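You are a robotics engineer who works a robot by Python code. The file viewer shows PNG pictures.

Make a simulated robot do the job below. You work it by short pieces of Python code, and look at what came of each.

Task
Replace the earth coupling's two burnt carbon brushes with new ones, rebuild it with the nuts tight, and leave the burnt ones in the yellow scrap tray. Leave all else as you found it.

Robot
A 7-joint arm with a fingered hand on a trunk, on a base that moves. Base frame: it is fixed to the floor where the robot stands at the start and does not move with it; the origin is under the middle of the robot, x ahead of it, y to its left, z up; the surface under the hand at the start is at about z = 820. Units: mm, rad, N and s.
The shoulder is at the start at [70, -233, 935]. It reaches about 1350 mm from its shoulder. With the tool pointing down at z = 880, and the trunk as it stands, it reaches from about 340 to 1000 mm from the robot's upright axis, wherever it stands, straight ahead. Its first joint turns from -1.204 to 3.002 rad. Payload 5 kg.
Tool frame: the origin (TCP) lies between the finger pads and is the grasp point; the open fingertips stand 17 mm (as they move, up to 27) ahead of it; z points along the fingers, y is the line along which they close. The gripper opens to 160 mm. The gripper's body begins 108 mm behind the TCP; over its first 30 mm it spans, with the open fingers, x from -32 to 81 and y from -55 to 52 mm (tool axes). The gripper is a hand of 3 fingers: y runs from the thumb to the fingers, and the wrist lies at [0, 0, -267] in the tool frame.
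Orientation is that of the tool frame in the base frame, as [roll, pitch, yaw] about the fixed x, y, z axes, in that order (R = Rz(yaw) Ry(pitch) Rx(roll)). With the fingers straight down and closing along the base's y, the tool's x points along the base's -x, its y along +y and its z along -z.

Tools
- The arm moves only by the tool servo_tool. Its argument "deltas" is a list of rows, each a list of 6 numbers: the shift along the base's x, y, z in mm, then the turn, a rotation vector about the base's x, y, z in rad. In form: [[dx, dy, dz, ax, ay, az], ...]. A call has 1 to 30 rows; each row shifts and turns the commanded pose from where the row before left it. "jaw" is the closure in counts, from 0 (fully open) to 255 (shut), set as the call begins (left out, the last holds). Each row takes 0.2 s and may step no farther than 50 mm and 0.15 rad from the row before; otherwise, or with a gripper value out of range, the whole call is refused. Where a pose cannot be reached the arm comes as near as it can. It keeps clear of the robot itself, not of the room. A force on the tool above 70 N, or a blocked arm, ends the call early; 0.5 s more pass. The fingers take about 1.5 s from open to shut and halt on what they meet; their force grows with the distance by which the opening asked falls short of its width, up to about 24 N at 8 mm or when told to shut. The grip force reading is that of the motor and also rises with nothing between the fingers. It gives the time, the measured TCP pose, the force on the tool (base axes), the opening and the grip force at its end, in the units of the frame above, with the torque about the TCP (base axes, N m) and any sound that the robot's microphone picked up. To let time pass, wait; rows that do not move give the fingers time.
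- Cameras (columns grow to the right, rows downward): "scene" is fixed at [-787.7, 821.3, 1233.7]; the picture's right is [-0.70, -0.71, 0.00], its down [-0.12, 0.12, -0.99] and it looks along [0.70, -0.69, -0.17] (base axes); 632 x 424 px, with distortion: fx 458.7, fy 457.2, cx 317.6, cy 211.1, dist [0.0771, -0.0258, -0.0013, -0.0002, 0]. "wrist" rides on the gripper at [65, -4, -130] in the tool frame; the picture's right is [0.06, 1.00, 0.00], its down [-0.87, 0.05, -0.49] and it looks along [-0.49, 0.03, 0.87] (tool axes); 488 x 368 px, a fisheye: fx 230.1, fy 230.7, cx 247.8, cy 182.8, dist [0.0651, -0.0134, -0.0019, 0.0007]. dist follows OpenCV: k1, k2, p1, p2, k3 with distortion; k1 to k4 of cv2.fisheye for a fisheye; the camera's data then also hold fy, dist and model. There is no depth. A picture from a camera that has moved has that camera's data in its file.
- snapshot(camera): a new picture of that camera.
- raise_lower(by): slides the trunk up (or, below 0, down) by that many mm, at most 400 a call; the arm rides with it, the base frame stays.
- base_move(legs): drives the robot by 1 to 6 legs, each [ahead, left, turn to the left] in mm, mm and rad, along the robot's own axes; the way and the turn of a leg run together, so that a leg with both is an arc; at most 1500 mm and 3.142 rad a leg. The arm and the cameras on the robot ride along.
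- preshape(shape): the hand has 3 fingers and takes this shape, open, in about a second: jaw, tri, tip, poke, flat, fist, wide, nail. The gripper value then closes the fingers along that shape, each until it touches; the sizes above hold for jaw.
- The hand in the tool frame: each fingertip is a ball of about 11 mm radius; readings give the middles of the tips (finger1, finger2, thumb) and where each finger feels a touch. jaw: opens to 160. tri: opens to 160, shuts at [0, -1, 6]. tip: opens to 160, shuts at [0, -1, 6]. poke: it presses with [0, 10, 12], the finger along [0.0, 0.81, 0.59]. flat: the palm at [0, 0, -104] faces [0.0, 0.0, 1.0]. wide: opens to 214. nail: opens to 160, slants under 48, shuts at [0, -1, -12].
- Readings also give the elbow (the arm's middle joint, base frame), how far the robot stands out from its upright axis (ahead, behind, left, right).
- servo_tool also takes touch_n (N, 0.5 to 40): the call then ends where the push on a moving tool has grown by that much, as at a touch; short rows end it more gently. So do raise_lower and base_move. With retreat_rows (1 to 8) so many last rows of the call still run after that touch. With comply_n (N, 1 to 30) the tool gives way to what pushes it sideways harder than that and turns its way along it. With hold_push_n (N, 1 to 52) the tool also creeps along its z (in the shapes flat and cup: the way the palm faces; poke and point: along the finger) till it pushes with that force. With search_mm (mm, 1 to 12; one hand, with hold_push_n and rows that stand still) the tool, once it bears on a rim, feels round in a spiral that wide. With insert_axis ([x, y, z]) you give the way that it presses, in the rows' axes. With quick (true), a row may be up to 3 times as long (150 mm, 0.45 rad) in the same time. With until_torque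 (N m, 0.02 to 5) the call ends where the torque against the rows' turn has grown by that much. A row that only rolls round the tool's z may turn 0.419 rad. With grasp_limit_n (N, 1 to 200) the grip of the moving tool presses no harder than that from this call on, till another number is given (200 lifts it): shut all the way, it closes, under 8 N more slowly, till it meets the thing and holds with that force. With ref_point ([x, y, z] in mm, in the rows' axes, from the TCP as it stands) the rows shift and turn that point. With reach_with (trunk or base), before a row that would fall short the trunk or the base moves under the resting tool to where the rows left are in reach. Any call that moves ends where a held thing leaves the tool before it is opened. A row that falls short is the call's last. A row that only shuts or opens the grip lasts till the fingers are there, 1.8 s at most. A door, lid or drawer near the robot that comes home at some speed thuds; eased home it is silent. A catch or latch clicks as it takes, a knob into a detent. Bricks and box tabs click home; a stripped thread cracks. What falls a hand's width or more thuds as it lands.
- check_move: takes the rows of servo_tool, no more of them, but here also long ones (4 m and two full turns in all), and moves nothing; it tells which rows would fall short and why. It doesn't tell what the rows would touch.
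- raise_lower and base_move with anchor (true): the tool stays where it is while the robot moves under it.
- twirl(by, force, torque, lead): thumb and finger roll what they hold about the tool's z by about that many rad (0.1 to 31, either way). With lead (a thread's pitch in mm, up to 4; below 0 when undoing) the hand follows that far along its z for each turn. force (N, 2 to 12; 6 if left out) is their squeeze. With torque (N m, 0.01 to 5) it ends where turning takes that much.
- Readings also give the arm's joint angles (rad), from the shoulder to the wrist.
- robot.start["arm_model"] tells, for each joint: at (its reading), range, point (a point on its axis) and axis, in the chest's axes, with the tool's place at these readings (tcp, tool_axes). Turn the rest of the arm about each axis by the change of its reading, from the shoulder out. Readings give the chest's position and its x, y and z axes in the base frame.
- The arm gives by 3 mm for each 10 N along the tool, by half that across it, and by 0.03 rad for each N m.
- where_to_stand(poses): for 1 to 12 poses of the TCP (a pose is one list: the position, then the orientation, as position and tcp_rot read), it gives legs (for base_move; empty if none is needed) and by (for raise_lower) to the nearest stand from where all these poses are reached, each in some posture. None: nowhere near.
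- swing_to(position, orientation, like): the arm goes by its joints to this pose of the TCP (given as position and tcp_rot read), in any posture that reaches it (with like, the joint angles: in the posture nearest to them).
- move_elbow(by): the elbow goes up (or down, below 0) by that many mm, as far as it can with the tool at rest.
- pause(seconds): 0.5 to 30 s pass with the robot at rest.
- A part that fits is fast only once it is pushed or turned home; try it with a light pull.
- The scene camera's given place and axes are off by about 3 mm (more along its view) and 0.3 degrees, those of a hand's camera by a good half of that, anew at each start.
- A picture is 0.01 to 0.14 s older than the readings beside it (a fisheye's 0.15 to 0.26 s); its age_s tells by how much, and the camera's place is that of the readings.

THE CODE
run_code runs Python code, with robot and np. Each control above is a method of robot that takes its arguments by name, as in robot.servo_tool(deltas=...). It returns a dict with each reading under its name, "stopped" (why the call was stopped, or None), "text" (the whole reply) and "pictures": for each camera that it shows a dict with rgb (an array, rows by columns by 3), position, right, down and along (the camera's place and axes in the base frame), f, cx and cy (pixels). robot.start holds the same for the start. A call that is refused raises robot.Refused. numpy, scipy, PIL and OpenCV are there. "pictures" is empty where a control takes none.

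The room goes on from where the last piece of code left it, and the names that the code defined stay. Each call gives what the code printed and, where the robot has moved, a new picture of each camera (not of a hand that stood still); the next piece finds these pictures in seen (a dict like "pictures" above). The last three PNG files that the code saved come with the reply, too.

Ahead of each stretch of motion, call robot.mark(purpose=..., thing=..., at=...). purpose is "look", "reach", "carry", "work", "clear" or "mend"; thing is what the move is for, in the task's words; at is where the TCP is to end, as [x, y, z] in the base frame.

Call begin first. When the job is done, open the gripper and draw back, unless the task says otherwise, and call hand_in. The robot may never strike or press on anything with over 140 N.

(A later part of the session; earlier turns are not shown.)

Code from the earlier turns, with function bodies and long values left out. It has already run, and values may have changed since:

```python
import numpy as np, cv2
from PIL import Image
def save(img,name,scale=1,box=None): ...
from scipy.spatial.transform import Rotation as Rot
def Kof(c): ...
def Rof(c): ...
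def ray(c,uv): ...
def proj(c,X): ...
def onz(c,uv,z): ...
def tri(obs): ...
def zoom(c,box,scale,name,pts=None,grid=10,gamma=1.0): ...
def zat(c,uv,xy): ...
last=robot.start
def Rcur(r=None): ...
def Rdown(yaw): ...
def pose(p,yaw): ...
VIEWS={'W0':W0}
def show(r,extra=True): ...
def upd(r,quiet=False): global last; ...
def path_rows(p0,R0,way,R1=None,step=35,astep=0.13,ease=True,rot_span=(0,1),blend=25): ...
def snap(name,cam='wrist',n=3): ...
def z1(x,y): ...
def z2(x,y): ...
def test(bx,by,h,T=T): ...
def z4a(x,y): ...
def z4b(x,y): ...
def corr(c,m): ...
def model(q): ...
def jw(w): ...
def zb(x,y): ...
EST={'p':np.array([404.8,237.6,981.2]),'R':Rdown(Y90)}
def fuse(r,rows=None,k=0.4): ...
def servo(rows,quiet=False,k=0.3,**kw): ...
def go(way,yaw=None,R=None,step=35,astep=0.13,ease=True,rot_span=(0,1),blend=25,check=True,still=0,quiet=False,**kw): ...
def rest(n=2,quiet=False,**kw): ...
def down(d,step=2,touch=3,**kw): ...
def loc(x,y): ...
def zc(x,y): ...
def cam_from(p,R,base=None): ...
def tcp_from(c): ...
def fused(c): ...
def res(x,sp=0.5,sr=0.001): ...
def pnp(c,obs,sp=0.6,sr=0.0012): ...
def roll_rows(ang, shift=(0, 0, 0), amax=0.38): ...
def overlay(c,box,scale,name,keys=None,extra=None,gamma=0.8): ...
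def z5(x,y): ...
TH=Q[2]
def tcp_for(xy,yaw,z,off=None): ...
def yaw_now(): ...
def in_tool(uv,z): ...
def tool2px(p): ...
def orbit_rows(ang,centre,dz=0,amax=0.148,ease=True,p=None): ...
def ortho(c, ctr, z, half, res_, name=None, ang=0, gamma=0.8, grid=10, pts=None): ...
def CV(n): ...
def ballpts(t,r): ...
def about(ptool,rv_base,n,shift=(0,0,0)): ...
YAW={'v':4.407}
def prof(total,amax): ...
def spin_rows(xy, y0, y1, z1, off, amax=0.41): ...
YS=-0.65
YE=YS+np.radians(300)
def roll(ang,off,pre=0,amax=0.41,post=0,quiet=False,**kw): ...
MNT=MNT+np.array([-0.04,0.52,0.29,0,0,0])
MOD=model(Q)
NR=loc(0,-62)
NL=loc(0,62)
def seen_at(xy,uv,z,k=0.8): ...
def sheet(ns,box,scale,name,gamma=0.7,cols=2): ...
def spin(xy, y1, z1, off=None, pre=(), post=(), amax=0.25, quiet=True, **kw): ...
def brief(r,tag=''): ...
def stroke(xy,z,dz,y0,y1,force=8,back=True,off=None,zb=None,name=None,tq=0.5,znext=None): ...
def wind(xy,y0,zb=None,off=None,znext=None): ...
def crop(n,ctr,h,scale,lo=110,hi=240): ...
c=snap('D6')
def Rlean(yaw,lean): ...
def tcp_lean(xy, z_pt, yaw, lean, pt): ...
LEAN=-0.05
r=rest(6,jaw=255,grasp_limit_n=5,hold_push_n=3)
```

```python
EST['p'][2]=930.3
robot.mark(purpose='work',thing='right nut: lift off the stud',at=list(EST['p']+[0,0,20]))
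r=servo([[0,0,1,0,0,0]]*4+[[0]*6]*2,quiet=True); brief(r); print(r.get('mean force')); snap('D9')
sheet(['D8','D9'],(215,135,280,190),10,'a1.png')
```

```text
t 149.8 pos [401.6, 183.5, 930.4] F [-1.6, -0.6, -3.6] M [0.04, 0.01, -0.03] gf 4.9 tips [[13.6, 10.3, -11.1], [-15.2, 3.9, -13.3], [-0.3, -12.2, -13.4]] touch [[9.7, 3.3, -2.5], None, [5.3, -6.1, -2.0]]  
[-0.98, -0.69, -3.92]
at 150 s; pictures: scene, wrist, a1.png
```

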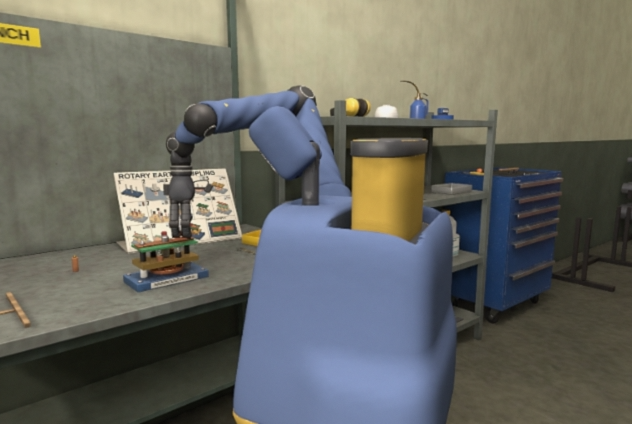

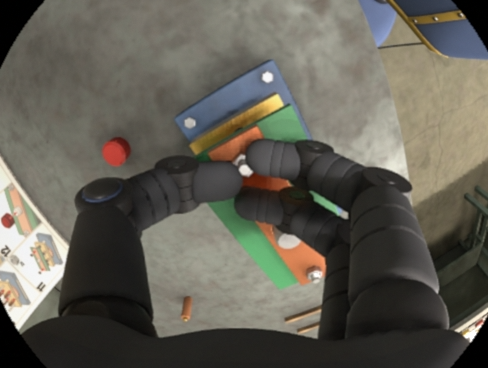

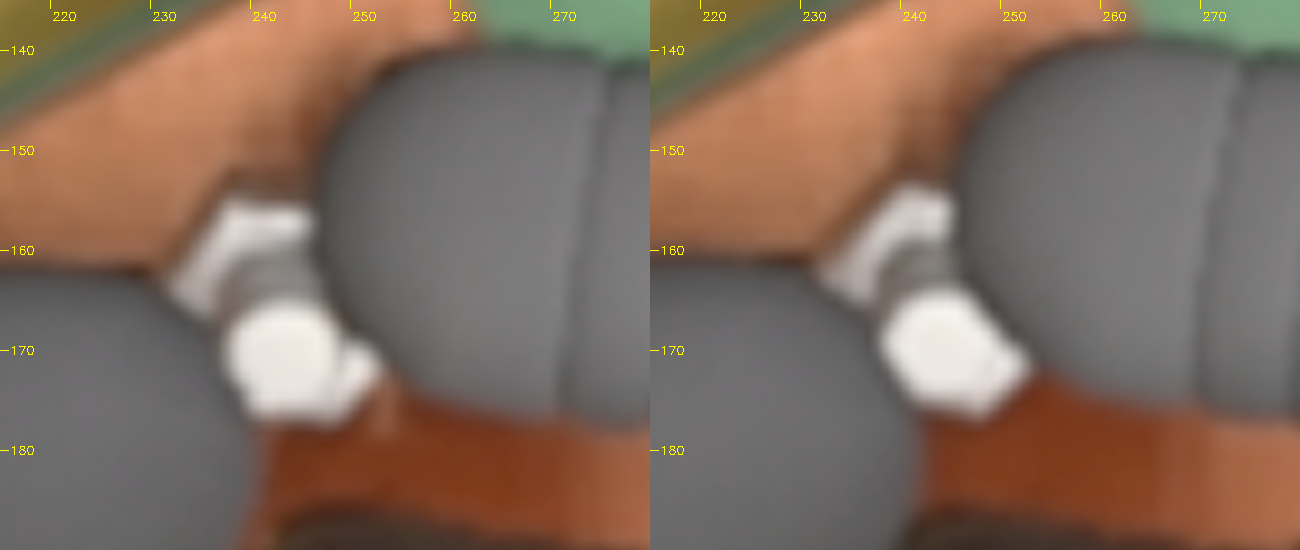

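```python
t=in_tool((243.6,169.6),-16); print(t)
ctr=(EST['p']+EST['R'].apply(t))[:2]; print(ctr,EST['p'])
robot.mark(purpose='work',thing='right nut: undo',at=list(tcp_for(NR,4.6,934)))
for i in range(2):
    r=servo(orbit_rows(1.8,ctr,0.2 if i==0 else 0.36)+[[0]*6]*2,quiet=True,until_torque=0.3,k=0.0); brief(r); print(r.get('mean force')); snap('D1%d'%i)
    if r['stopped']: break
    YAW['v']+=1.8
    if r['mean force'][2]>-1: break
sheet(['D9','D10','D11'] if 'D11' in VIEWS else ['D9','D10'],(215,135,280,190),7,'a1.png',cols=3)
```

```text
[  7.6  -0.8 -16. ]
[398.2 176.4] [401.6 183.5 930.4]
 t 153.1 pos [390.4, 179.8, 930.9] F [2.3, 2.9, -3.9] M [0.0, 0.09, 0.03] gf 5.2 tips [[14.5, 9.5, -11.0], [-15.2, 3.9, -13.3], [-0.3, -12.2, -13.4]] touch [[10.5, 4.0, -2.3], None, [3.4, -7.3, -5.0]]  
[1.18, 1.27, -3.06]
 t 156.4 pos [398.5, 170.1, 931.4] F [1.7, -0.8, -2.2] M [-0.04, 0.0, -0.01] gf 4.9 tips [[14.5, 9.5, -11.0], [-15.2, 3.9, -13.3], [-0.3, -12.2, -13.4]] touch [[9.9, 2.9, -2.5], None, [5.4, -6.5, -1.7]]  
[0.38, -1.07, -2.52]
at 156 s; pictures: scene, wrist, a1.png
```

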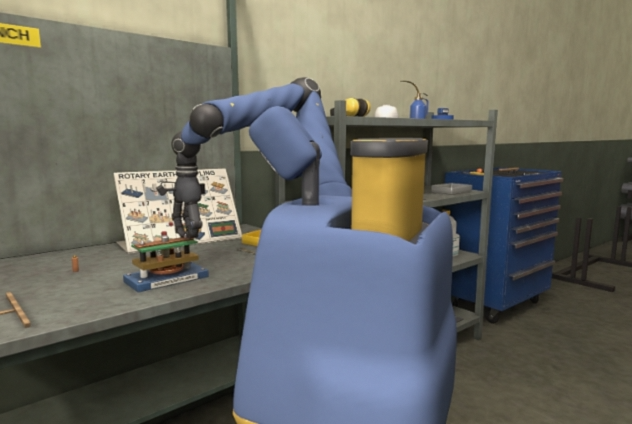

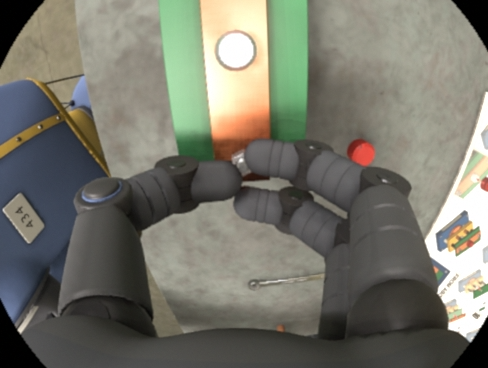

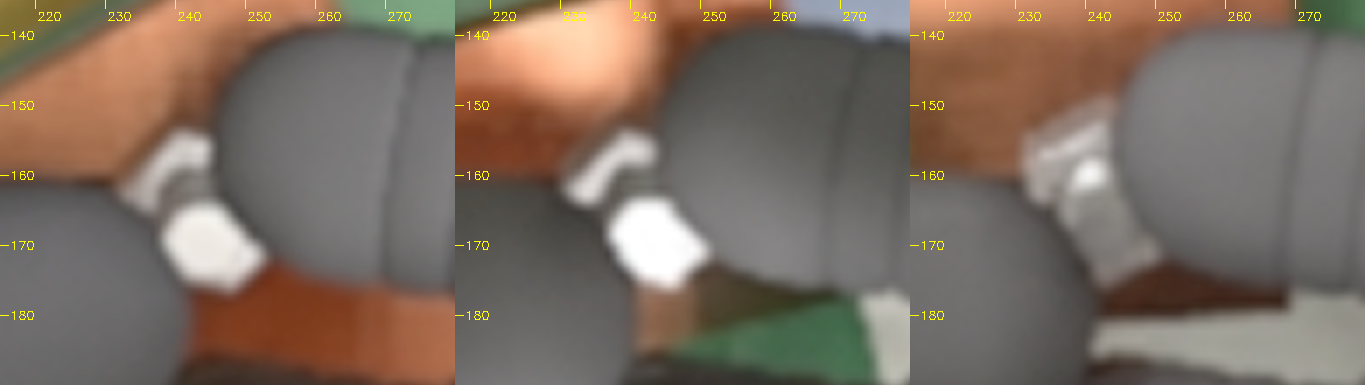

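```python
def nail_undo(xy,z,name,force=5,pull=1.3,pitch=1.25):
    # hand is open at yaw YS; z = TCP height for the pinch
    go([tcp_for(xy,YS,z)],yaw=YS,step=3,quiet=True,check=False)
    snap(name+'a',n=2)
    r=rest(1,quiet=True,jaw=255,grasp_limit_n=force)
    r=spin(xy,YE,z+pull+pitch*(YE-YS)/6.283,pre=[0,pull],post=[0,0,0],until_torque=0.3,k=0.15); brief(r,name); print('   mean',r.get('mean force'))
    snap(name+'b',n=2)
    if r['stopped']: raise RuntimeError(r['stopped'])
    return r
def wind_nail(xy,zb,y0=None):
    y0=YS if y0 is None else y0
    rest(1,quiet=True,jaw=jw(20))
    go([tcp_for(xy,YAW['v'],zb)],yaw=YAW['v'],quiet=True,check=False)
    r2=spin(xy,y0,zb,until_torque=0.3)
    if r2['stopped']: show(r2); raise RuntimeError(r2['stopped'])
EST['p']=np.array([398.7,170.6,932.5])
wind_nail(NR,938)
snap('E0'); 
r=nail_undo(NR,932.5,'E1')
sheet(['E0','E1a','E1b'],(215,135,280,190),7,'a1.png',cols=3)
```

```text
E1 t 171.5 pos [399.6, 170.3, 935.2] F [1.1, 2.2, 0.5] M [-0.01, 0.0, -0.02] gf 4.9 tips [[15.6, 13.3, -12.0], [-14.8, 9.1, -13.0], [-0.1, -15.7, -13.3]] touch [[9.2, 6.4, -2.3], None, [6.1, -7.0, -1.3]]  
   mean [0.07, 2.06, 0.55]
at 172 s; pictures: scene, wrist, a1.png
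```

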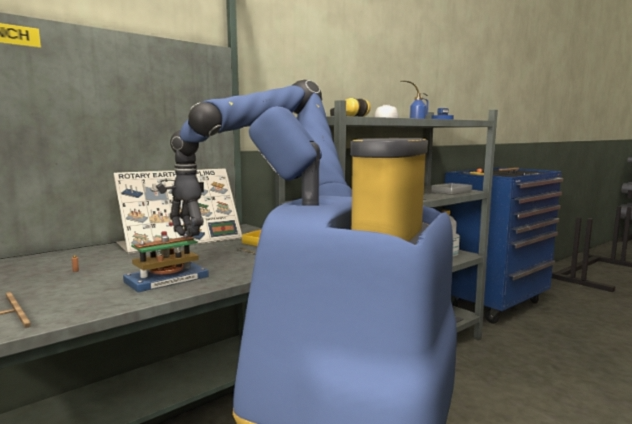

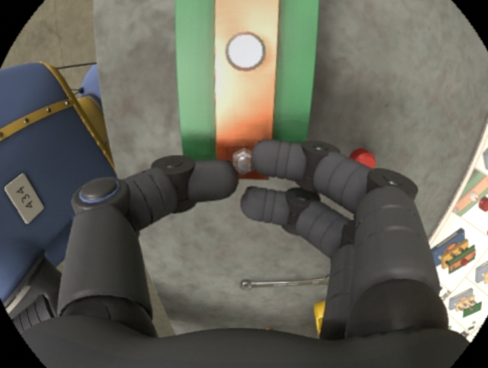

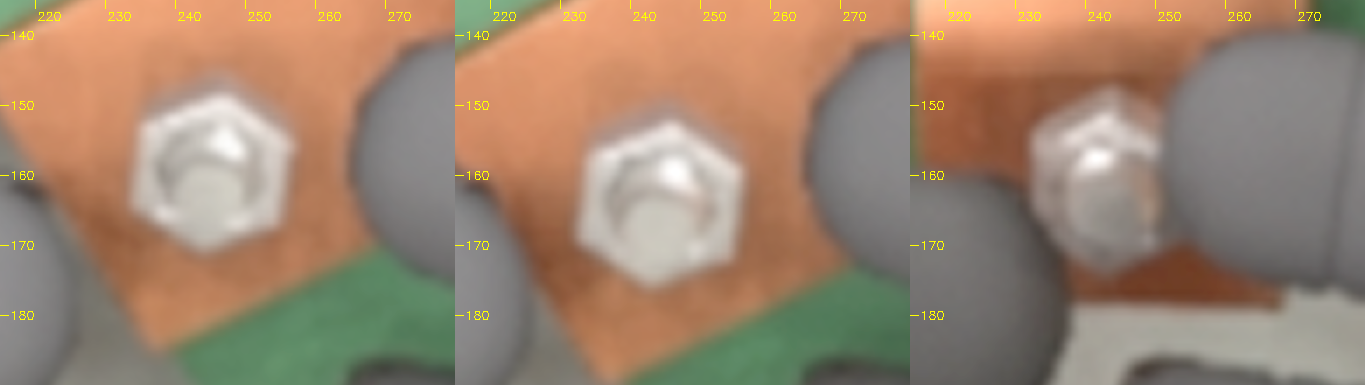

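```python
r=servo([[0,0,1.25,0,0,0]]*2+[[0]*6]*3,quiet=True); brief(r); print(r.get('mean force')); snap('E1c')
sheet(['E1b','E1c'],(215,135,280,190),10,'a1.png')
```

```text
t 172.6 pos [398.1, 169.5, 937.6] F [0.9, 0.1, -1.3] M [0.02, 0.02, 0.0] gf 5.5 tips [[15.6, 13.3, -12.0], [-14.6, 8.2, -12.4], [0.5, -14.8, -11.6]] touch [[10.2, 6.0, -2.3], None, [6.4, -7.7, -0.7]]  
[-0.05, 0.3, -1.21]
at 173 s; pictures: scene, wrist, a1.png
```

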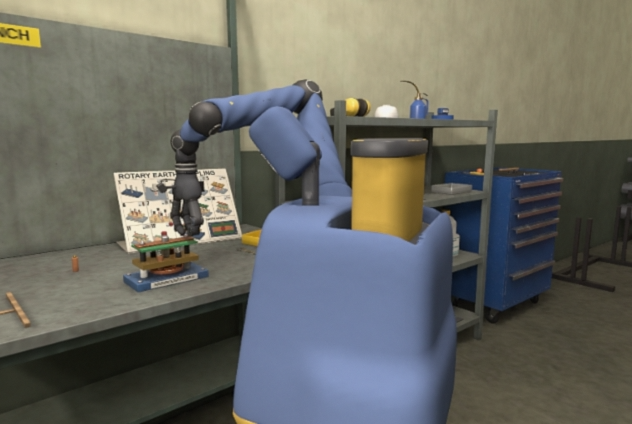

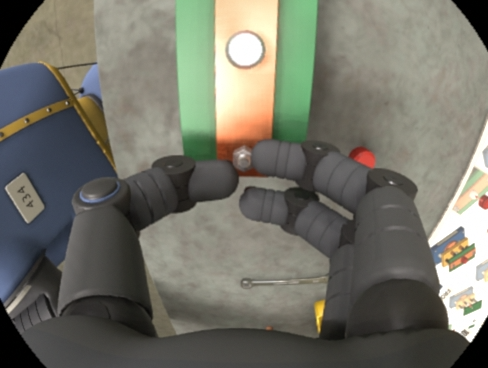

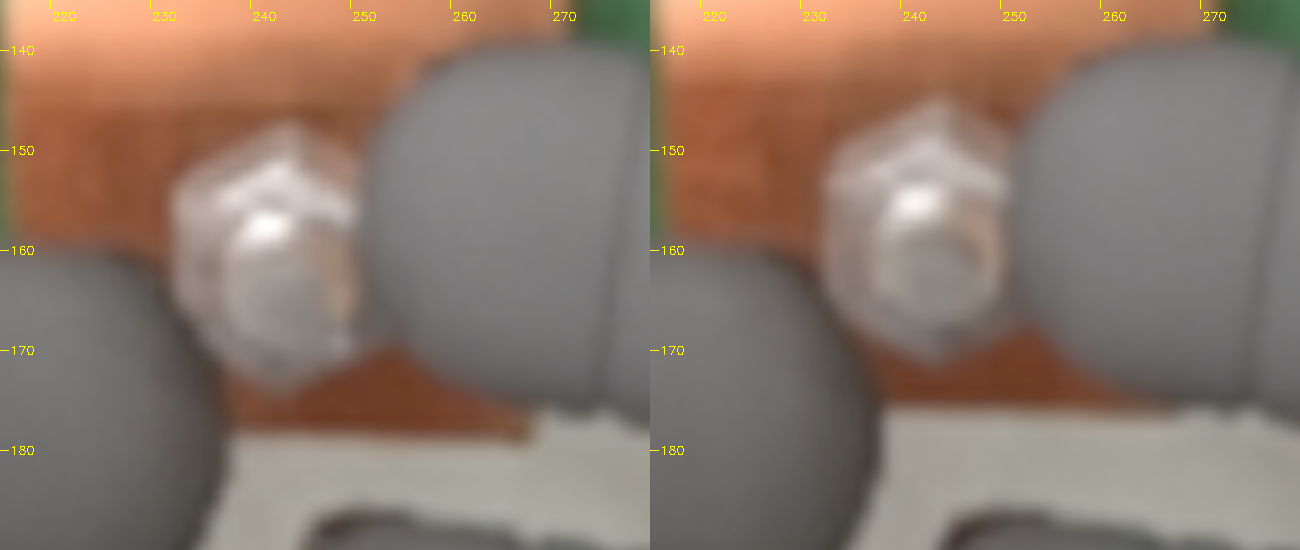

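```python
robot.mark(purpose='work',thing='right nut: undo',at=list(tcp_for(NR,YE,940)))
wind_nail(NR,938.5)
r=nail_undo(NR,936.3,'E2',force=6,pull=1.2,pitch=1.8)
ims=[crop(n,c_,16,13,70,235) for n,c_ in [('E1a',(244.3,164.2)),('E2a',(244.5,163)),('E2b',(244,162))]]
Image.fromarray(np.hstack(ims)).save('a1.png')
```

```text
E2 t 188.3 pos [398.9, 170.2, 939.4] F [0.6, -1.3, 0.1] M [-0.01, 0.0, 0.02] gf 6.4 tips [[14.5, 12.9, -11.4], [-14.6, 7.6, -13.7], [-0.7, -15.1, -13.4]] touch [[9.0, 5.9, -1.3], None, [6.4, -6.7, -1.5]]  
   mean [-0.25, -0.3, 0.17]
at 188 s; pictures: scene, wrist, a1.png
```

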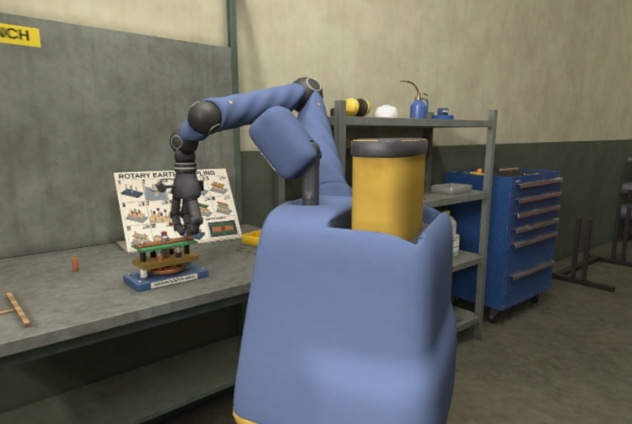

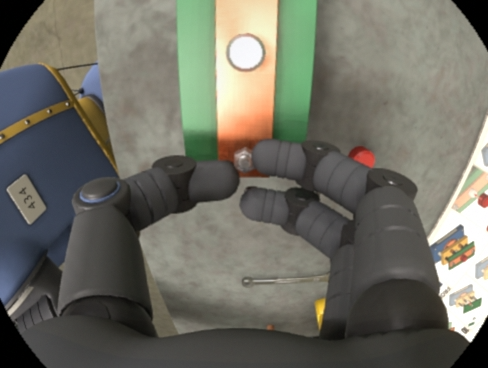

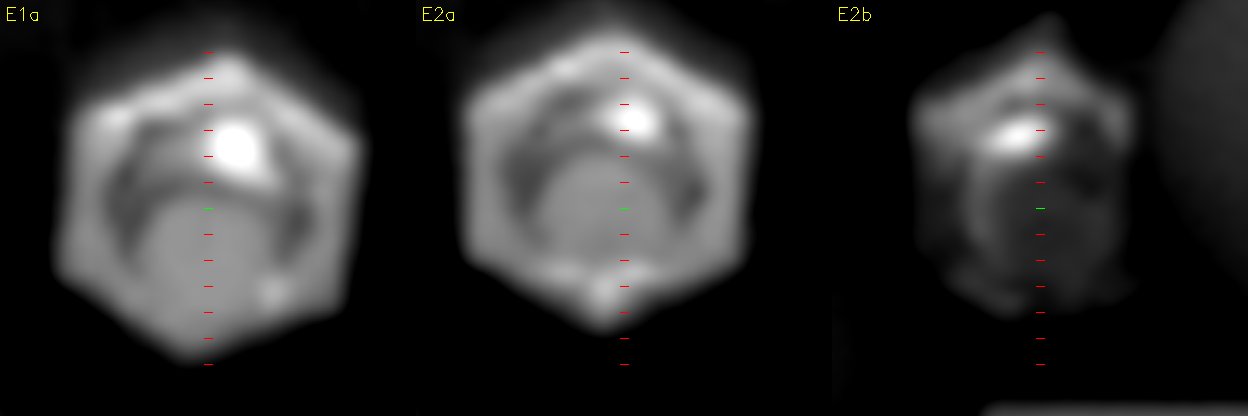

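```python
r=servo([[0,0,1.25,0,0,0]]*2+[[0]*6]*3,quiet=True); brief(r); print(r.get('mean force')); snap('E2c')
sheet(['E2b','E2c'],(215,135,280,190),10,'a1.png')
```

```text
t 189.7 pos [397.4, 170.1, 942.8] F [-0.1, 0.2, -1.3] M [0.01, -0.01, -0.02] gf 6.0 tips [[15.4, 6.3, -12.1], [-14.6, 6.9, -12.6], [0.5, -9.2, -14.4]] touch None stopped in row 5: the held thing left the tool; the commanded pose is now the measured one 
[-0.08, -0.13, -1.35]
at 190 s; pictures: scene, wrist, a1.png
```

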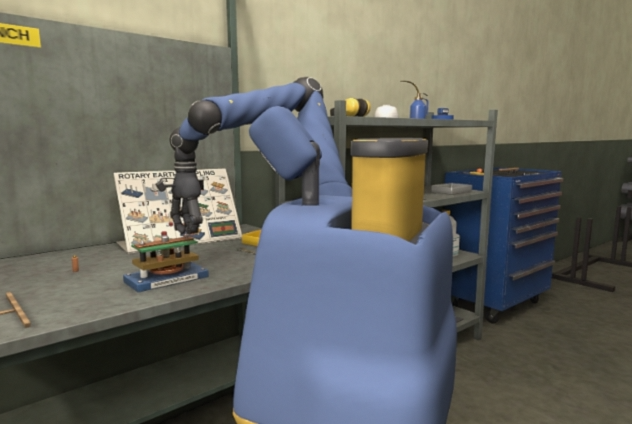

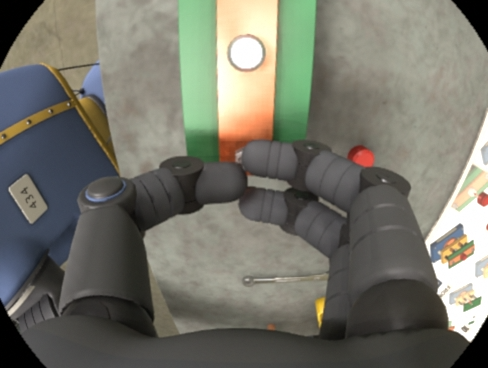

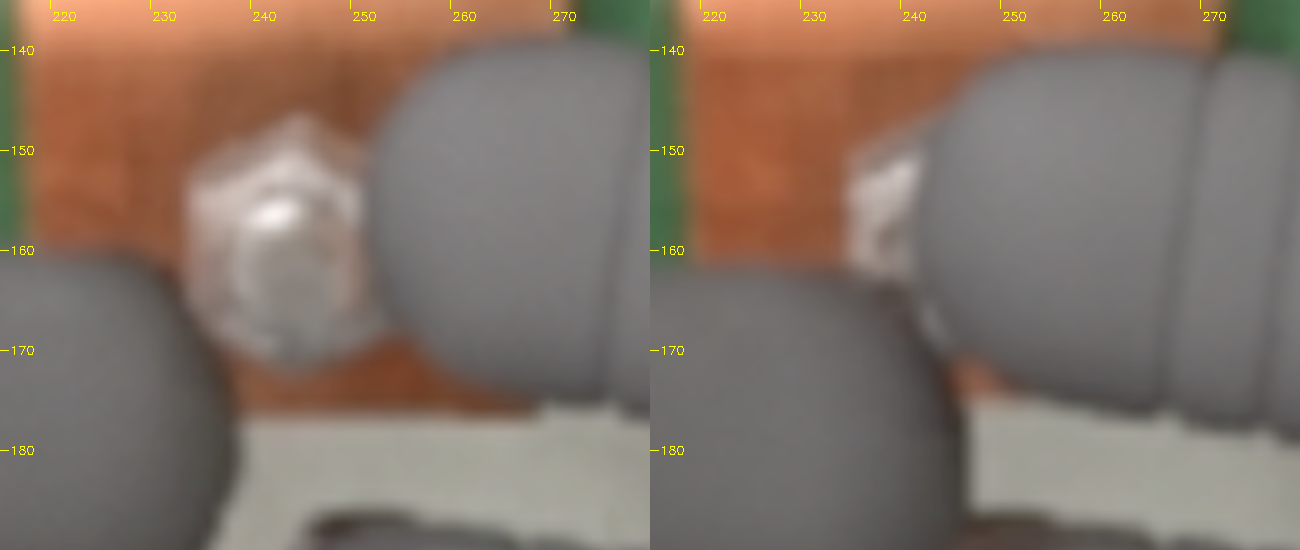

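```python
def nail_undo(xy,z,name,force=6,pull=2.0,pitch=1.4,y1=None):
    y1=YE if y1 is None else y1
    go([tcp_for(xy,YAW['v'],z)],yaw=YAW['v'],step=3,quiet=True,check=False)
    snap(name+'a',n=2)
    r=rest(1,quiet=True,jaw=255,grasp_limit_n=force)
    r=spin(xy,y1,z+pitch*(y1-YAW['v'])/6.283,post=[pull/2,pull/2,0,0,0] if pull else [],until_torque=0.3,k=0.15); brief(r,name); print('   mean',r.get('mean force'))
    snap(name+'b',n=2)
    if r['stopped']: raise RuntimeError(r['stopped'])
    return r
EST['p']=np.array([398.2,170.5,942.0])
wind_nail(NR,940)
r=nail_undo(NR,936.3,'E3')
ims=[crop(n,c_,16,13,70,235) for n,c_ in [('E2a',(244.5,163)),('E3a',(244.5,163)),('E3b',(244,162))]]
Image.fromarray(np.hstack(ims)).save('a1.png')
```

```text
E3 t 204.6 pos [397.6, 171.6, 937.9] F [-1.7, 0.8, -0.5] M [0.0, -0.04, 0.03] gf 5.5 tips [[14.0, 13.6, -11.4], [-15.1, 8.1, -14.4], [0.4, -15.3, -12.7]] touch [[9.6, 5.7, -0.5], None, [4.1, -7.1, -2.9]]  
   mean [-2.87, -0.78, -0.43]
at 205 s; pictures: scene, wrist, a1.png
```

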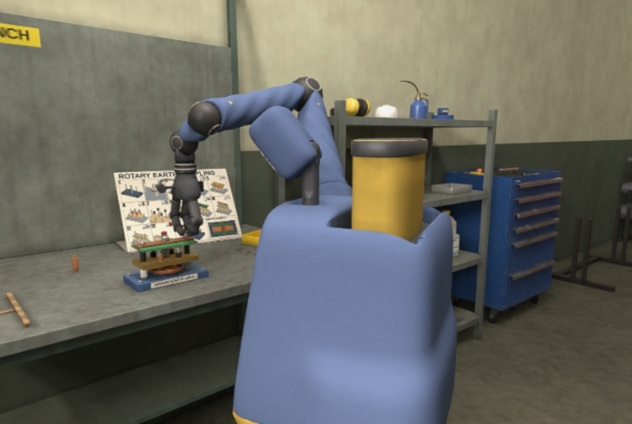

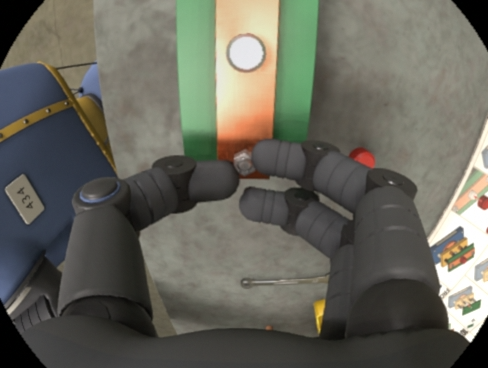

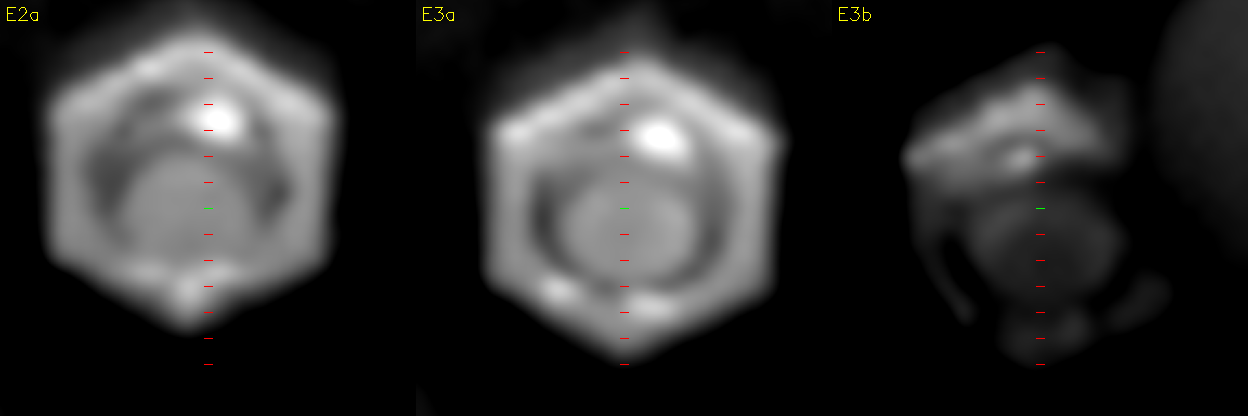

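```python
r=servo([[-0.6,0,1,0,0,0]]*2+[[0]*6]*3,quiet=True); brief(r); print(r.get('mean force')); snap('E3c')
sheet(['E3b','E3c'],(215,135,280,190),10,'a1.png',gamma=0.55)
```

```text
t 205.7 pos [398.8, 170.9, 938.5] F [1.0, 0.1, -2.0] M [-0.01, 0.02, -0.01] gf 5.4 tips [[14.7, 13.7, -10.2], [-15.1, 8.1, -14.4], [0.3, -14.5, -12.7]] touch [[9.1, 7.1, 0.2], None, [5.2, -5.9, -2.3]]  
[0.34, -0.09, -2.85]
at 206 s; pictures: scene, wrist, a1.png
```

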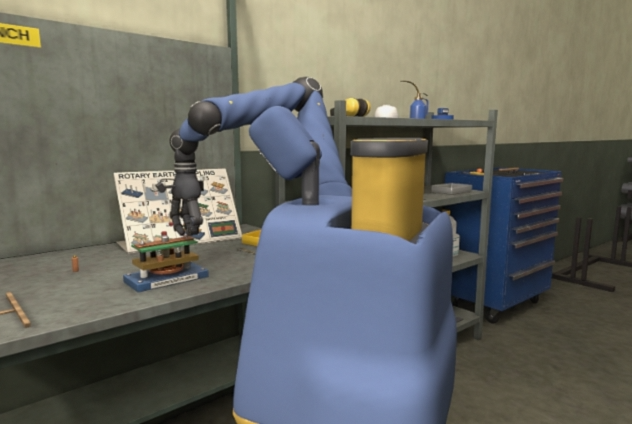

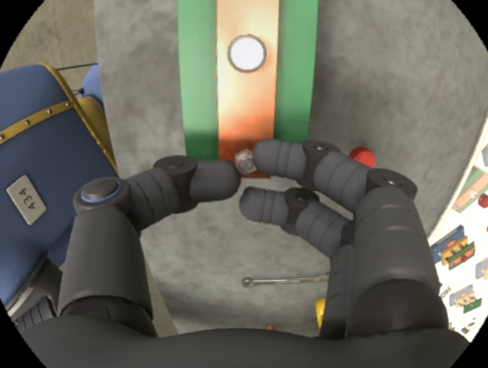

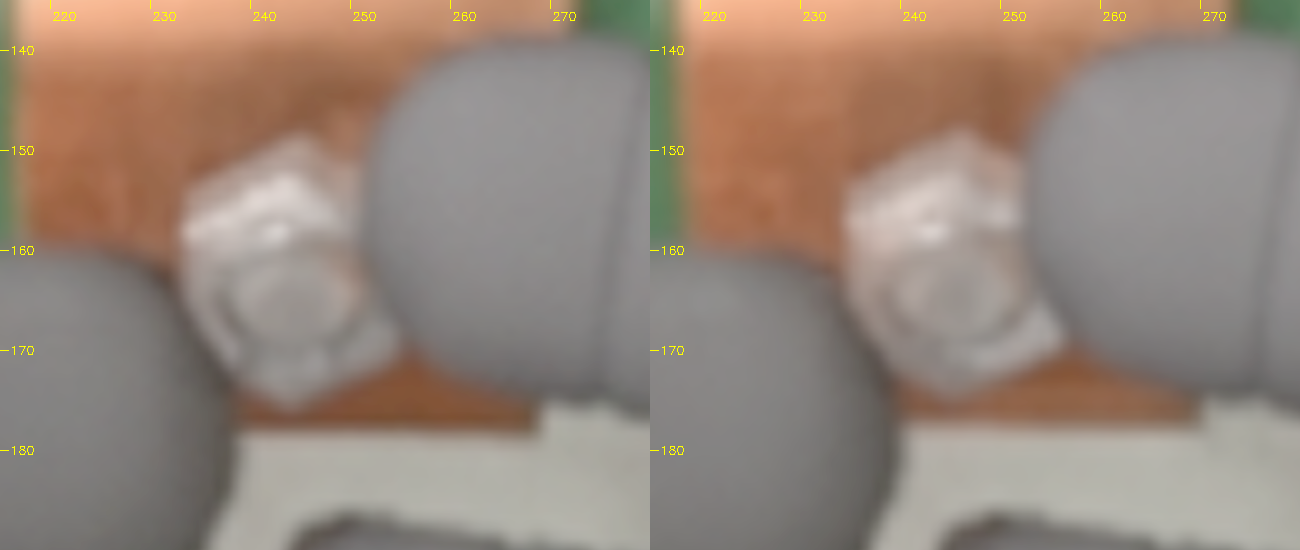

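```python
robot.mark(purpose='work',thing='right nut: undo',at=list(tcp_for(NR,YE,944)))
EST['p'][2]=940.5
wind_nail(NR,940.5)
r=nail_undo(NR,938.3,'E4',pull=3.0,pitch=1.6)
ims=[crop(n,c_,16,13,70,235) for n,c_ in [('E3a',(244.5,163)),('E4a',(244.5,163)),('E4b',(244,162))]]
Image.fromarray(np.hstack(ims)).save('a1.png')
```

```text
E4 t 221.6 pos [397.7, 170.5, 941.5] F [-0.9, -0.3, 0.7] M [0.0, 0.02, 0.01] gf 6.5 tips [[15.3, 14.1, -10.0], [-14.6, 8.0, -12.5], [-0.2, -15.3, -14.0]] touch [[9.5, 5.8, -0.6], None, [7.4, -7.7, -1.6]]  
   mean [0.1, -0.01, -0.22]
at 222 s; pictures: scene, wrist, a1.png
```

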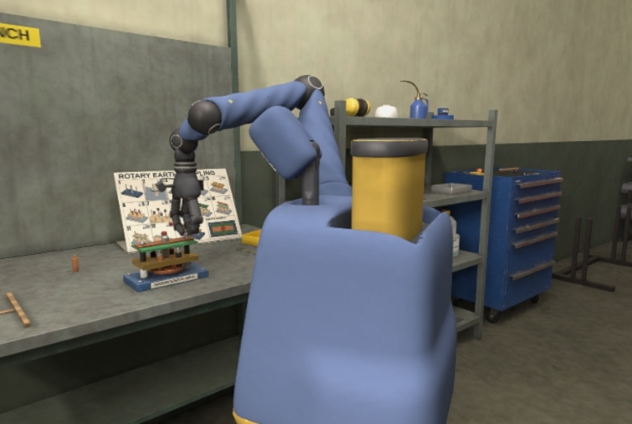

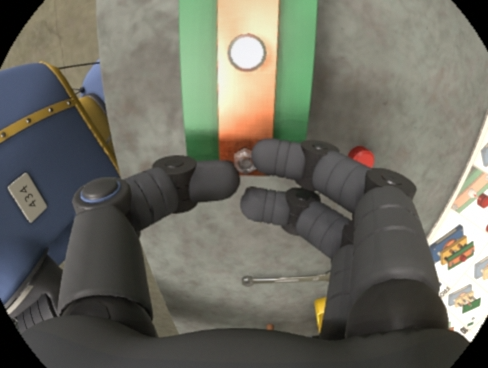

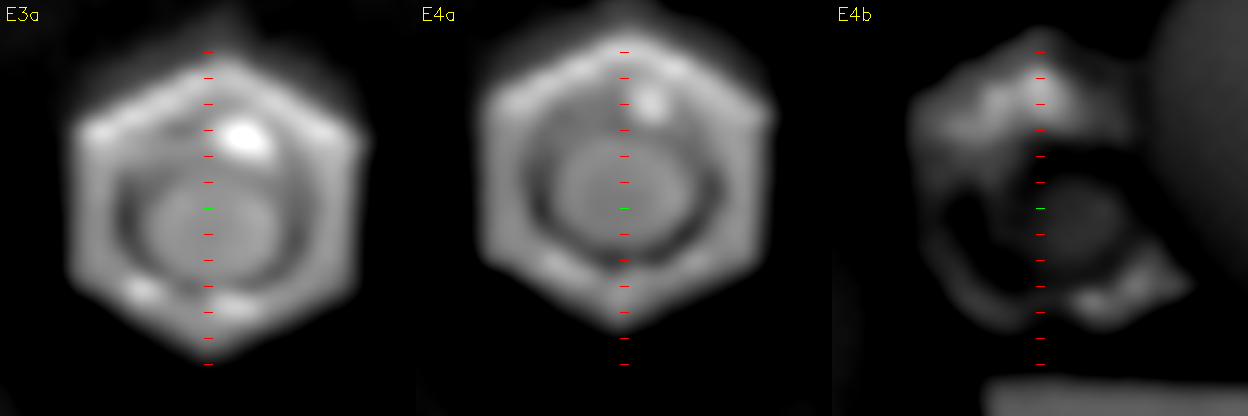

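```python
r=servo([[0,0,1.5,0,0,0]]*2+[[0]*6]*3,quiet=True); brief(r); print(r.get('mean force')); snap('E4c')
sheet(['E4b','E4c'],(215,135,280,190),10,'a1.png',gamma=0.55)
```

```text
t 222.7 pos [397.8, 171.8, 945.6] F [-0.4, -0.1, 0.3] M [0.02, 0.01, 0.0] gf 5.9 tips [[15.3, 14.1, -10.0], [-14.6, 8.0, -12.5], [-0.2, -15.3, -14.0]] touch [[9.3, 6.6, -1.7], None, [6.7, -6.7, -2.1]]  
[0.38, 0.1, -0.38]
at 223 s; pictures: scene, wrist, a1.png
```

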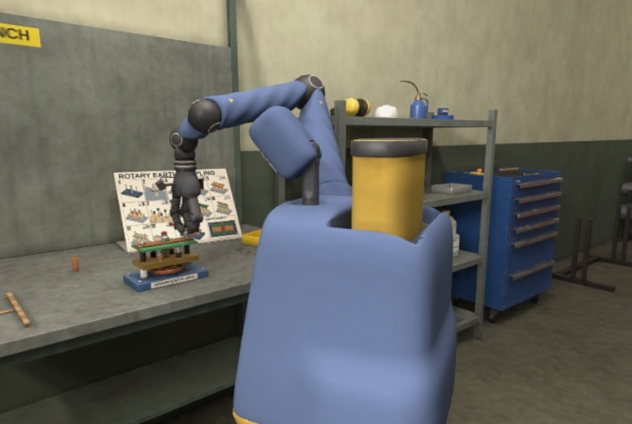

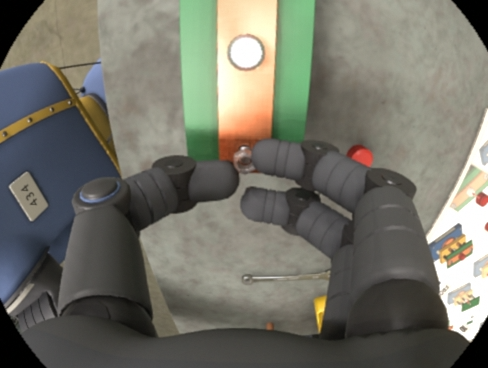

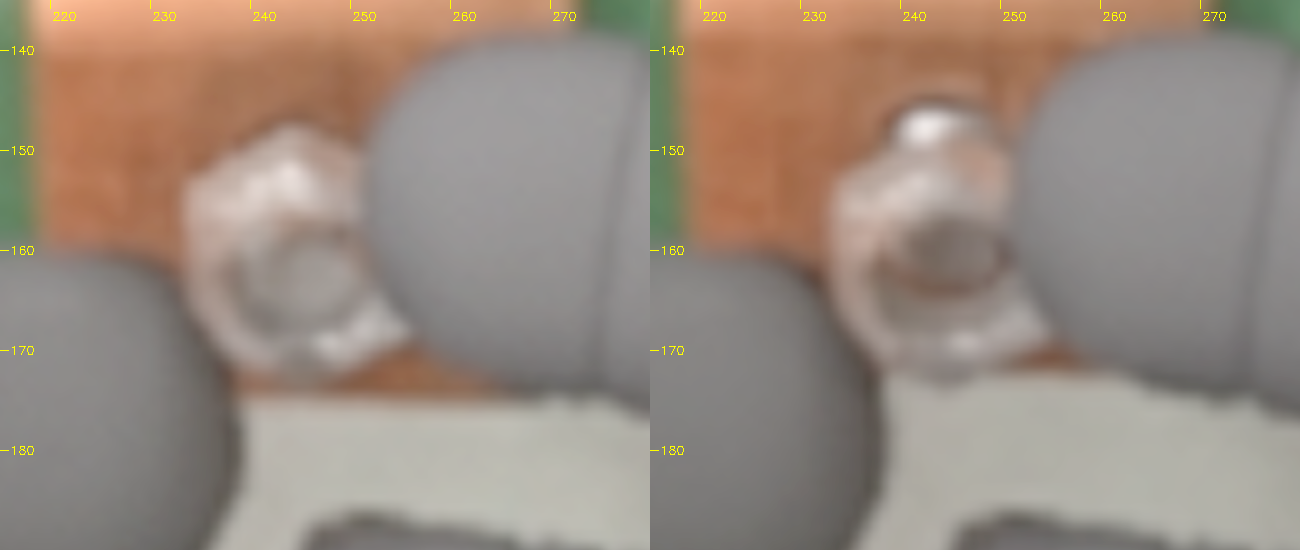

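```python
def carry_rows(way,y1,step=30,amax=0.145,blend=40,lean=0):
    # path with a long yaw change; returns a list of calls' rows
    y0=YAW['v']; n_rot=int(np.ceil(abs(y1-y0)/amax*1.15))
    base=np.array(path_rows(EST['p'],EST['R'],way,None,step,blend=blend))
    n=max(len(base),n_rot)
    Pb=np.vstack([np.zeros(3),np.cumsum(base[:,:3],0)])
    u=np.linspace(0,1,n+1); Pn=np.stack([np.interp(u,np.linspace(0,1,len(Pb)),Pb[:,j]) for j in range(3)],1)
    a=0.75*u+0.25*(3*u*u-2*u**3)
    er=(EST['R']*Rdown(y0).inv()).as_rotvec()
    Rs=[Rot.from_rotvec((1-k)*er)*Rlean(y0+k*(y1-y0),lean*k) for k in a]
    return [list(Pn[i+1]-Pn[i])+list((Rs[i+1]*Rs[i].inv()).as_rotvec()) for i in range(n)]
def travel(way,y1=None,step=30,amax=0.145,blend=40,lean=0,quiet=False,**kw):
    y1=YAW['v'] if y1 is None else y1
    rows=carry_rows(np.array(way,float).reshape(-1,3),y1,step,amax,blend,lean)
    assert len(rows)<=30,len(rows)
    t=robot.check_move(deltas=rows)['text']
    if not t.startswith('every row'): raise RuntimeError(t)
    r=servo(rows,True,k=0.45,**kw)
    if not quiet: brief(r,'travel')
    if r['stopped']: raise RuntimeError(r['stopped'])
    YAW['v']=y1; return r
NUT1=np.array([545,200.]); YN=2.2
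p=EST['p'].copy()
robot.mark(purpose='carry',thing='right nut to the bench',at=list(tcp_for(NUT1,YN,820)))
servo([[0,0,4,0,0,0],[0,0,8,0,0,0]],quiet=True)
travel([p+[0,0,25],tcp_for(NUT1,YN,965),tcp_for(NUT1,YN,828)],YN,step=25)
snap('F1')
r=down(12,step=1.2,touch=1.5); snap('F2')
sheet(['F1','F2'],(215,135,280,190),10,'a1.png',gamma=0.55)
```

```text
travel t 227.9 pos [540.1, 206.6, 828.3] F [0.2, 0.7, 0.5] M [-0.01, -0.01, 0.02] gf 5.8 tips [[15.3, 14.1, -10.0], [-14.6, 8.0, -12.5], [-0.2, -15.3, -14.0]] touch [[8.5, 6.3, 0.2], None, [7.1, -7.0, -2.2]]  
t 229.9 pos [540.0, 206.3, 821.3] rot [-3.141, 0.005, -0.941] F [0.5, -0.8, 0.7] M [-0.03, -0.01, -0.01] w 2.5 gf 6.1 stopped stopped in row 8: the force on the tool changed by as much as was asked; the commanded pose now lies on the row's line, as far along as the tool got
    fingertips: [[15.3, 14.1, -10.0], [-14.6, 8.0, -12.5], [-0.2, -15.3, -14.0]]
    touch: [[9.4, 6.2, -1.2], -, [7.4, -6.7, -2.9]]
    joint angles: [2.365, 0.593, -2.063, 2.091, -1.239, 0.548, -0.379]
    joints allow a turn about the tool's z of: [3.316, -2.618]
    stops so far: 1, the hardest at 75 N
    stopped in row 8: the force on the tool changed by as much as was asked; the commanded pose now lies on the row's line, as far along as the tool got
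    est [540.  206.3 821.3]
at 230 s; pictures: scene, wrist, a1.png
```

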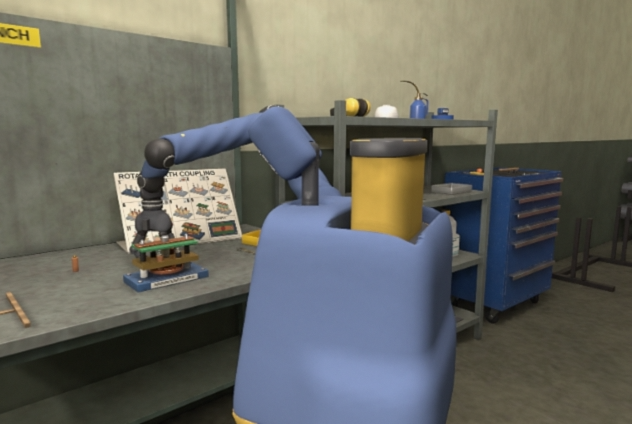

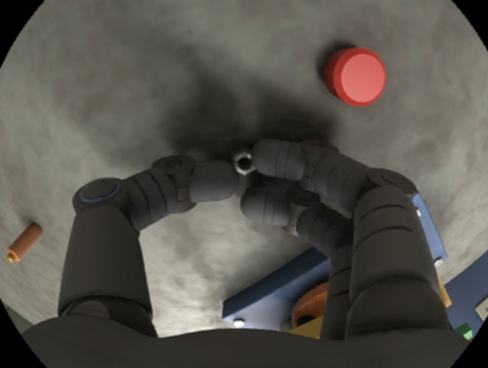

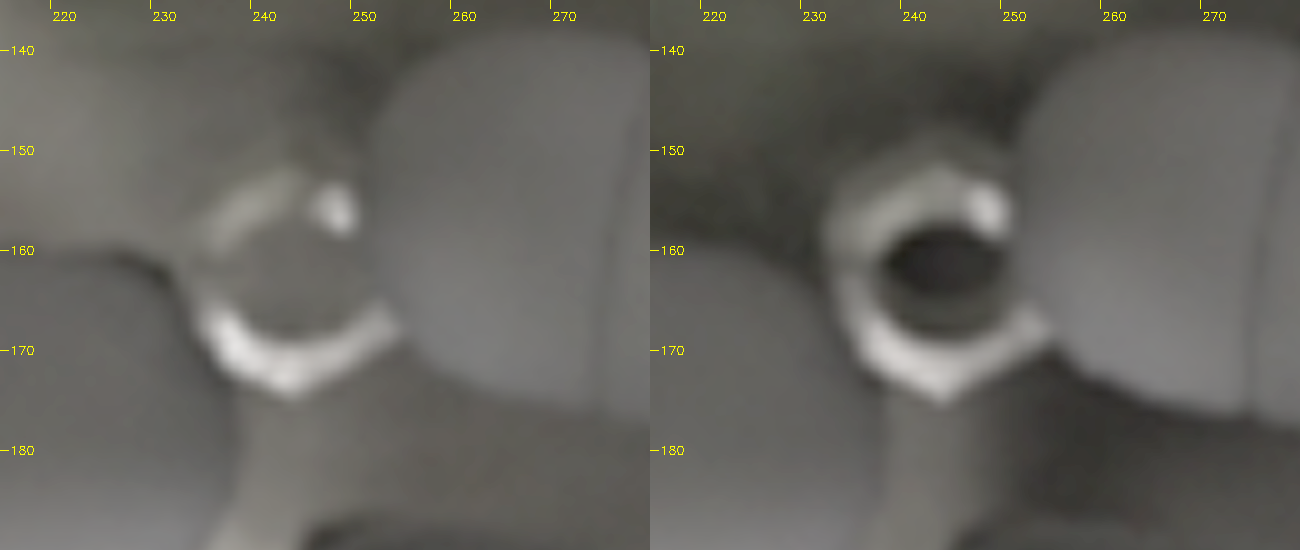

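```python
NUT1_TCP=EST['p'].copy()
robot.mark(purpose='clear',thing='right nut',at=list(EST['p']+[0,0,30]))
rest(1,quiet=True,jaw=jw(21)); snap('F3')
robot.mark(purpose='reach',thing='left nut',at=list(tcp_for(NL,TH,938)))
p=EST['p'].copy()
travel([p+[0,0,150],tcp_for(NL,TH,975),tcp_for(NL,TH,953)],TH,lean=LEAN,step=28)
c=snap('G0'); zoom(c,(190,110,310,210),9,'a1.png',gamma=0.7,pts=proj(CV('G0'),list(MOD.values())))
sheet(['F2','F3'],(215,135,280,190),10,'a2.png',gamma=0.55)
```

```text
travel t 235.4 pos [415.5, 300.9, 952.6] F [0.5, -0.6, -0.5] M [0.0, 0.02, 0.01] gf 0.0 tips [[15.1, 22.1, -11.0], [-14.8, 20.4, -12.7], [-0.3, -22.9, -12.8]] touch None
at 235 s; pictures: scene, wrist, a1.png, a2.png
```

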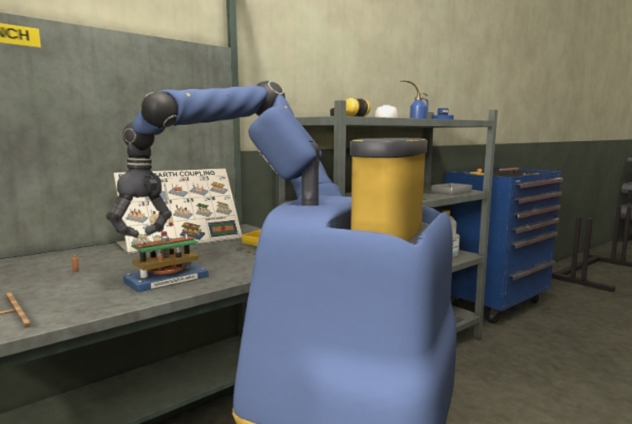

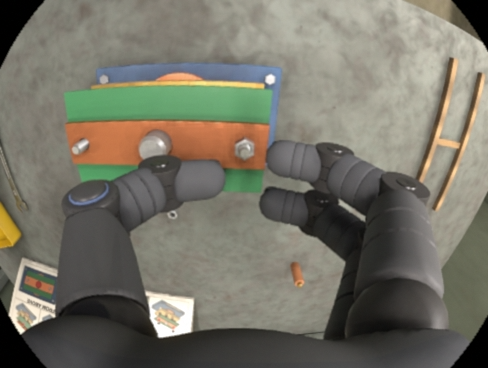

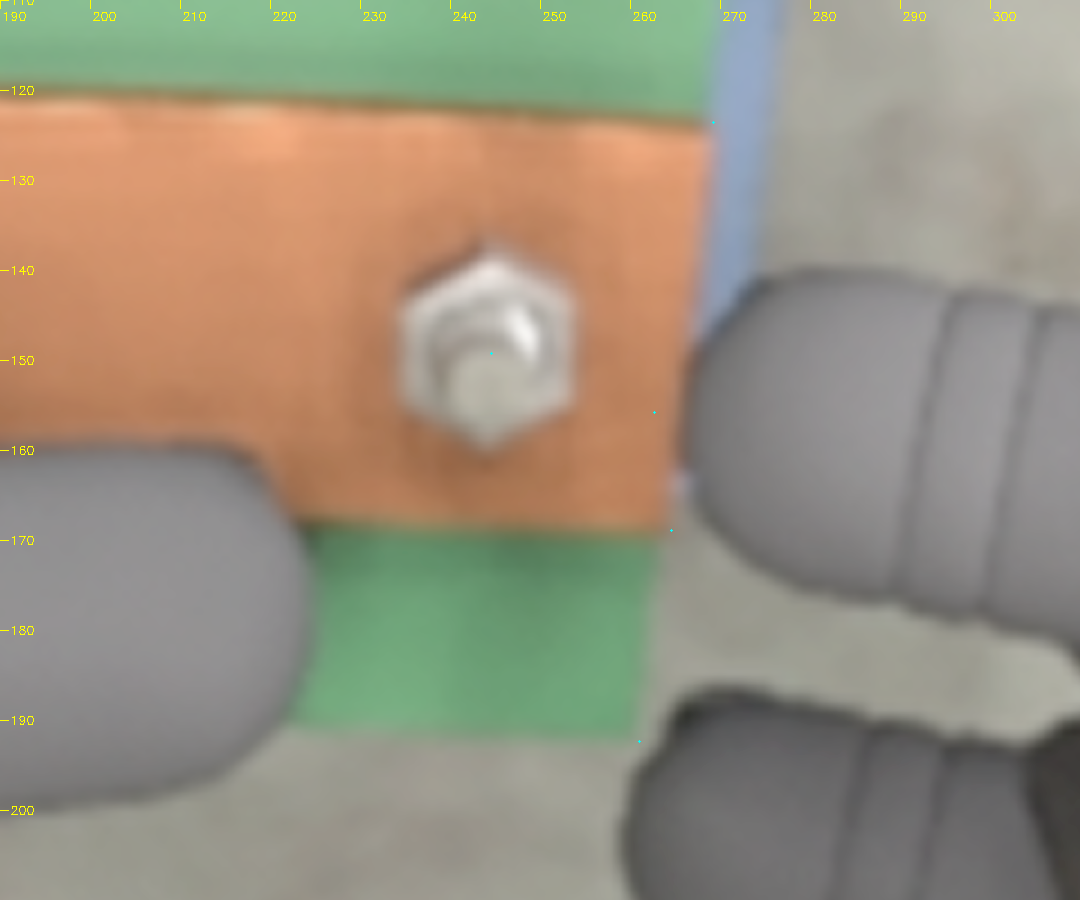

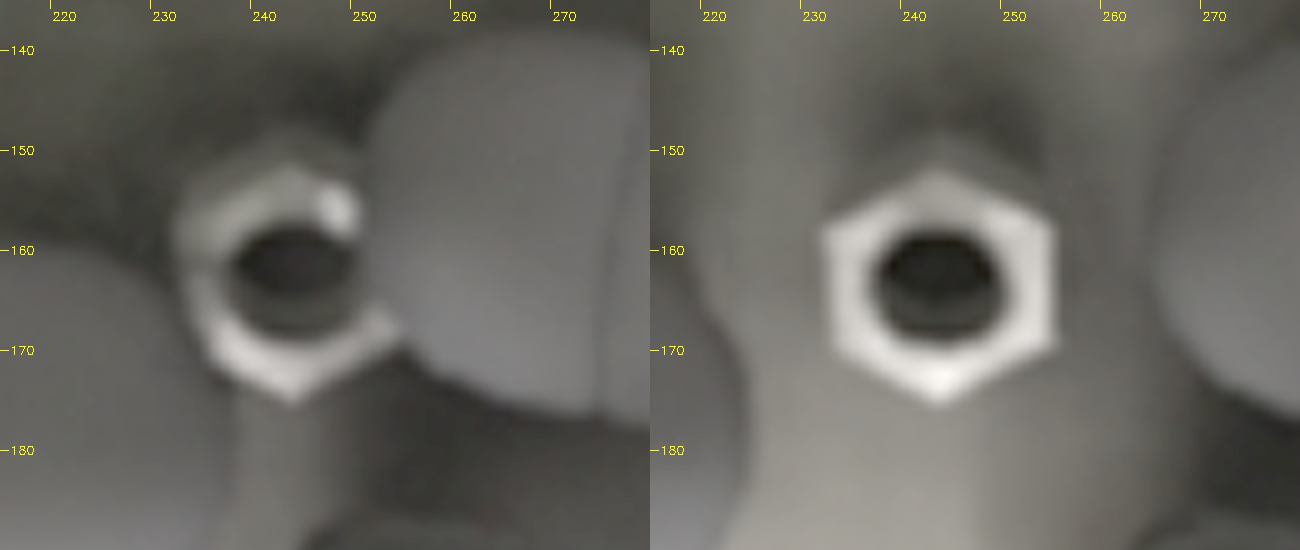

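```python
def seen_at(xy,uv,z,k=0.8):
    cc=corr(cam_from(EST['p'],EST['R']),MNT); Xs=onz(cc,[uv],z)[0]; d=np.array(xy)-Xs[:2]
    print('in tool',EST['R'].inv().apply(Xs-EST['p']),'shift of estimate',d); EST['p'][:2]+=k*d
seen_at(NL,(244.2,149.3),939.4,0.8)
go([tcp_lean(NL,939.5,TH,LEAN,[7.7,-0.3,-6])],R=Rlean(TH,LEAN),step=5,quiet=True,jaw=jw(18),touch_n=5); brief(last)
r=rest(4,hold_push_n=3,quiet=True); brief(r); snap('G1')
r=rest(5,jaw=255,grasp_limit_n=12,hold_push_n=3,quiet=True); brief(r); snap('G2')
sheet(['G1','G2'],(215,135,280,190),10,'a1.png')
```

```text
in tool [ 8.2 -1.  13.4] shift of estimate [0.6 0.4]
 t 236.7 pos [415.4, 301.2, 936.3] F [0.6, 2.6, 2.2] M [-0.14, 0.01, -0.02] gf 0.1 tips [[14.9, 19.6, -11.6], [-14.8, 20.4, -12.7], [0.9, -20.3, -14.1]] touch [None, None, [3.1, -54.8, -13.7]]  
 t 238.0 pos [414.9, 302.3, 934.1] F [0.8, 5.2, 3.4] M [-0.2, 0.03, 0.01] gf 0.0 tips [[14.9, 19.6, -11.6], [-14.8, 20.4, -12.7], [0.0, -20.9, -13.4]] touch [None, None, [2.8, -55.1, -13.6]]  
 t 240.0 pos [415.3, 301.2, 934.1] F [-2.7, -1.1, 3.1] M [0.0, 0.0, 0.03] gf 12.3 tips [[14.9, 14.6, -10.5], [-15.0, 6.2, -13.9], [-0.3, -14.2, -13.7]] touch [[9.4, 6.9, -1.4], None, [6.6, -5.7, -1.9]]
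at 240 s; pictures: scene, wrist, a1.png
```

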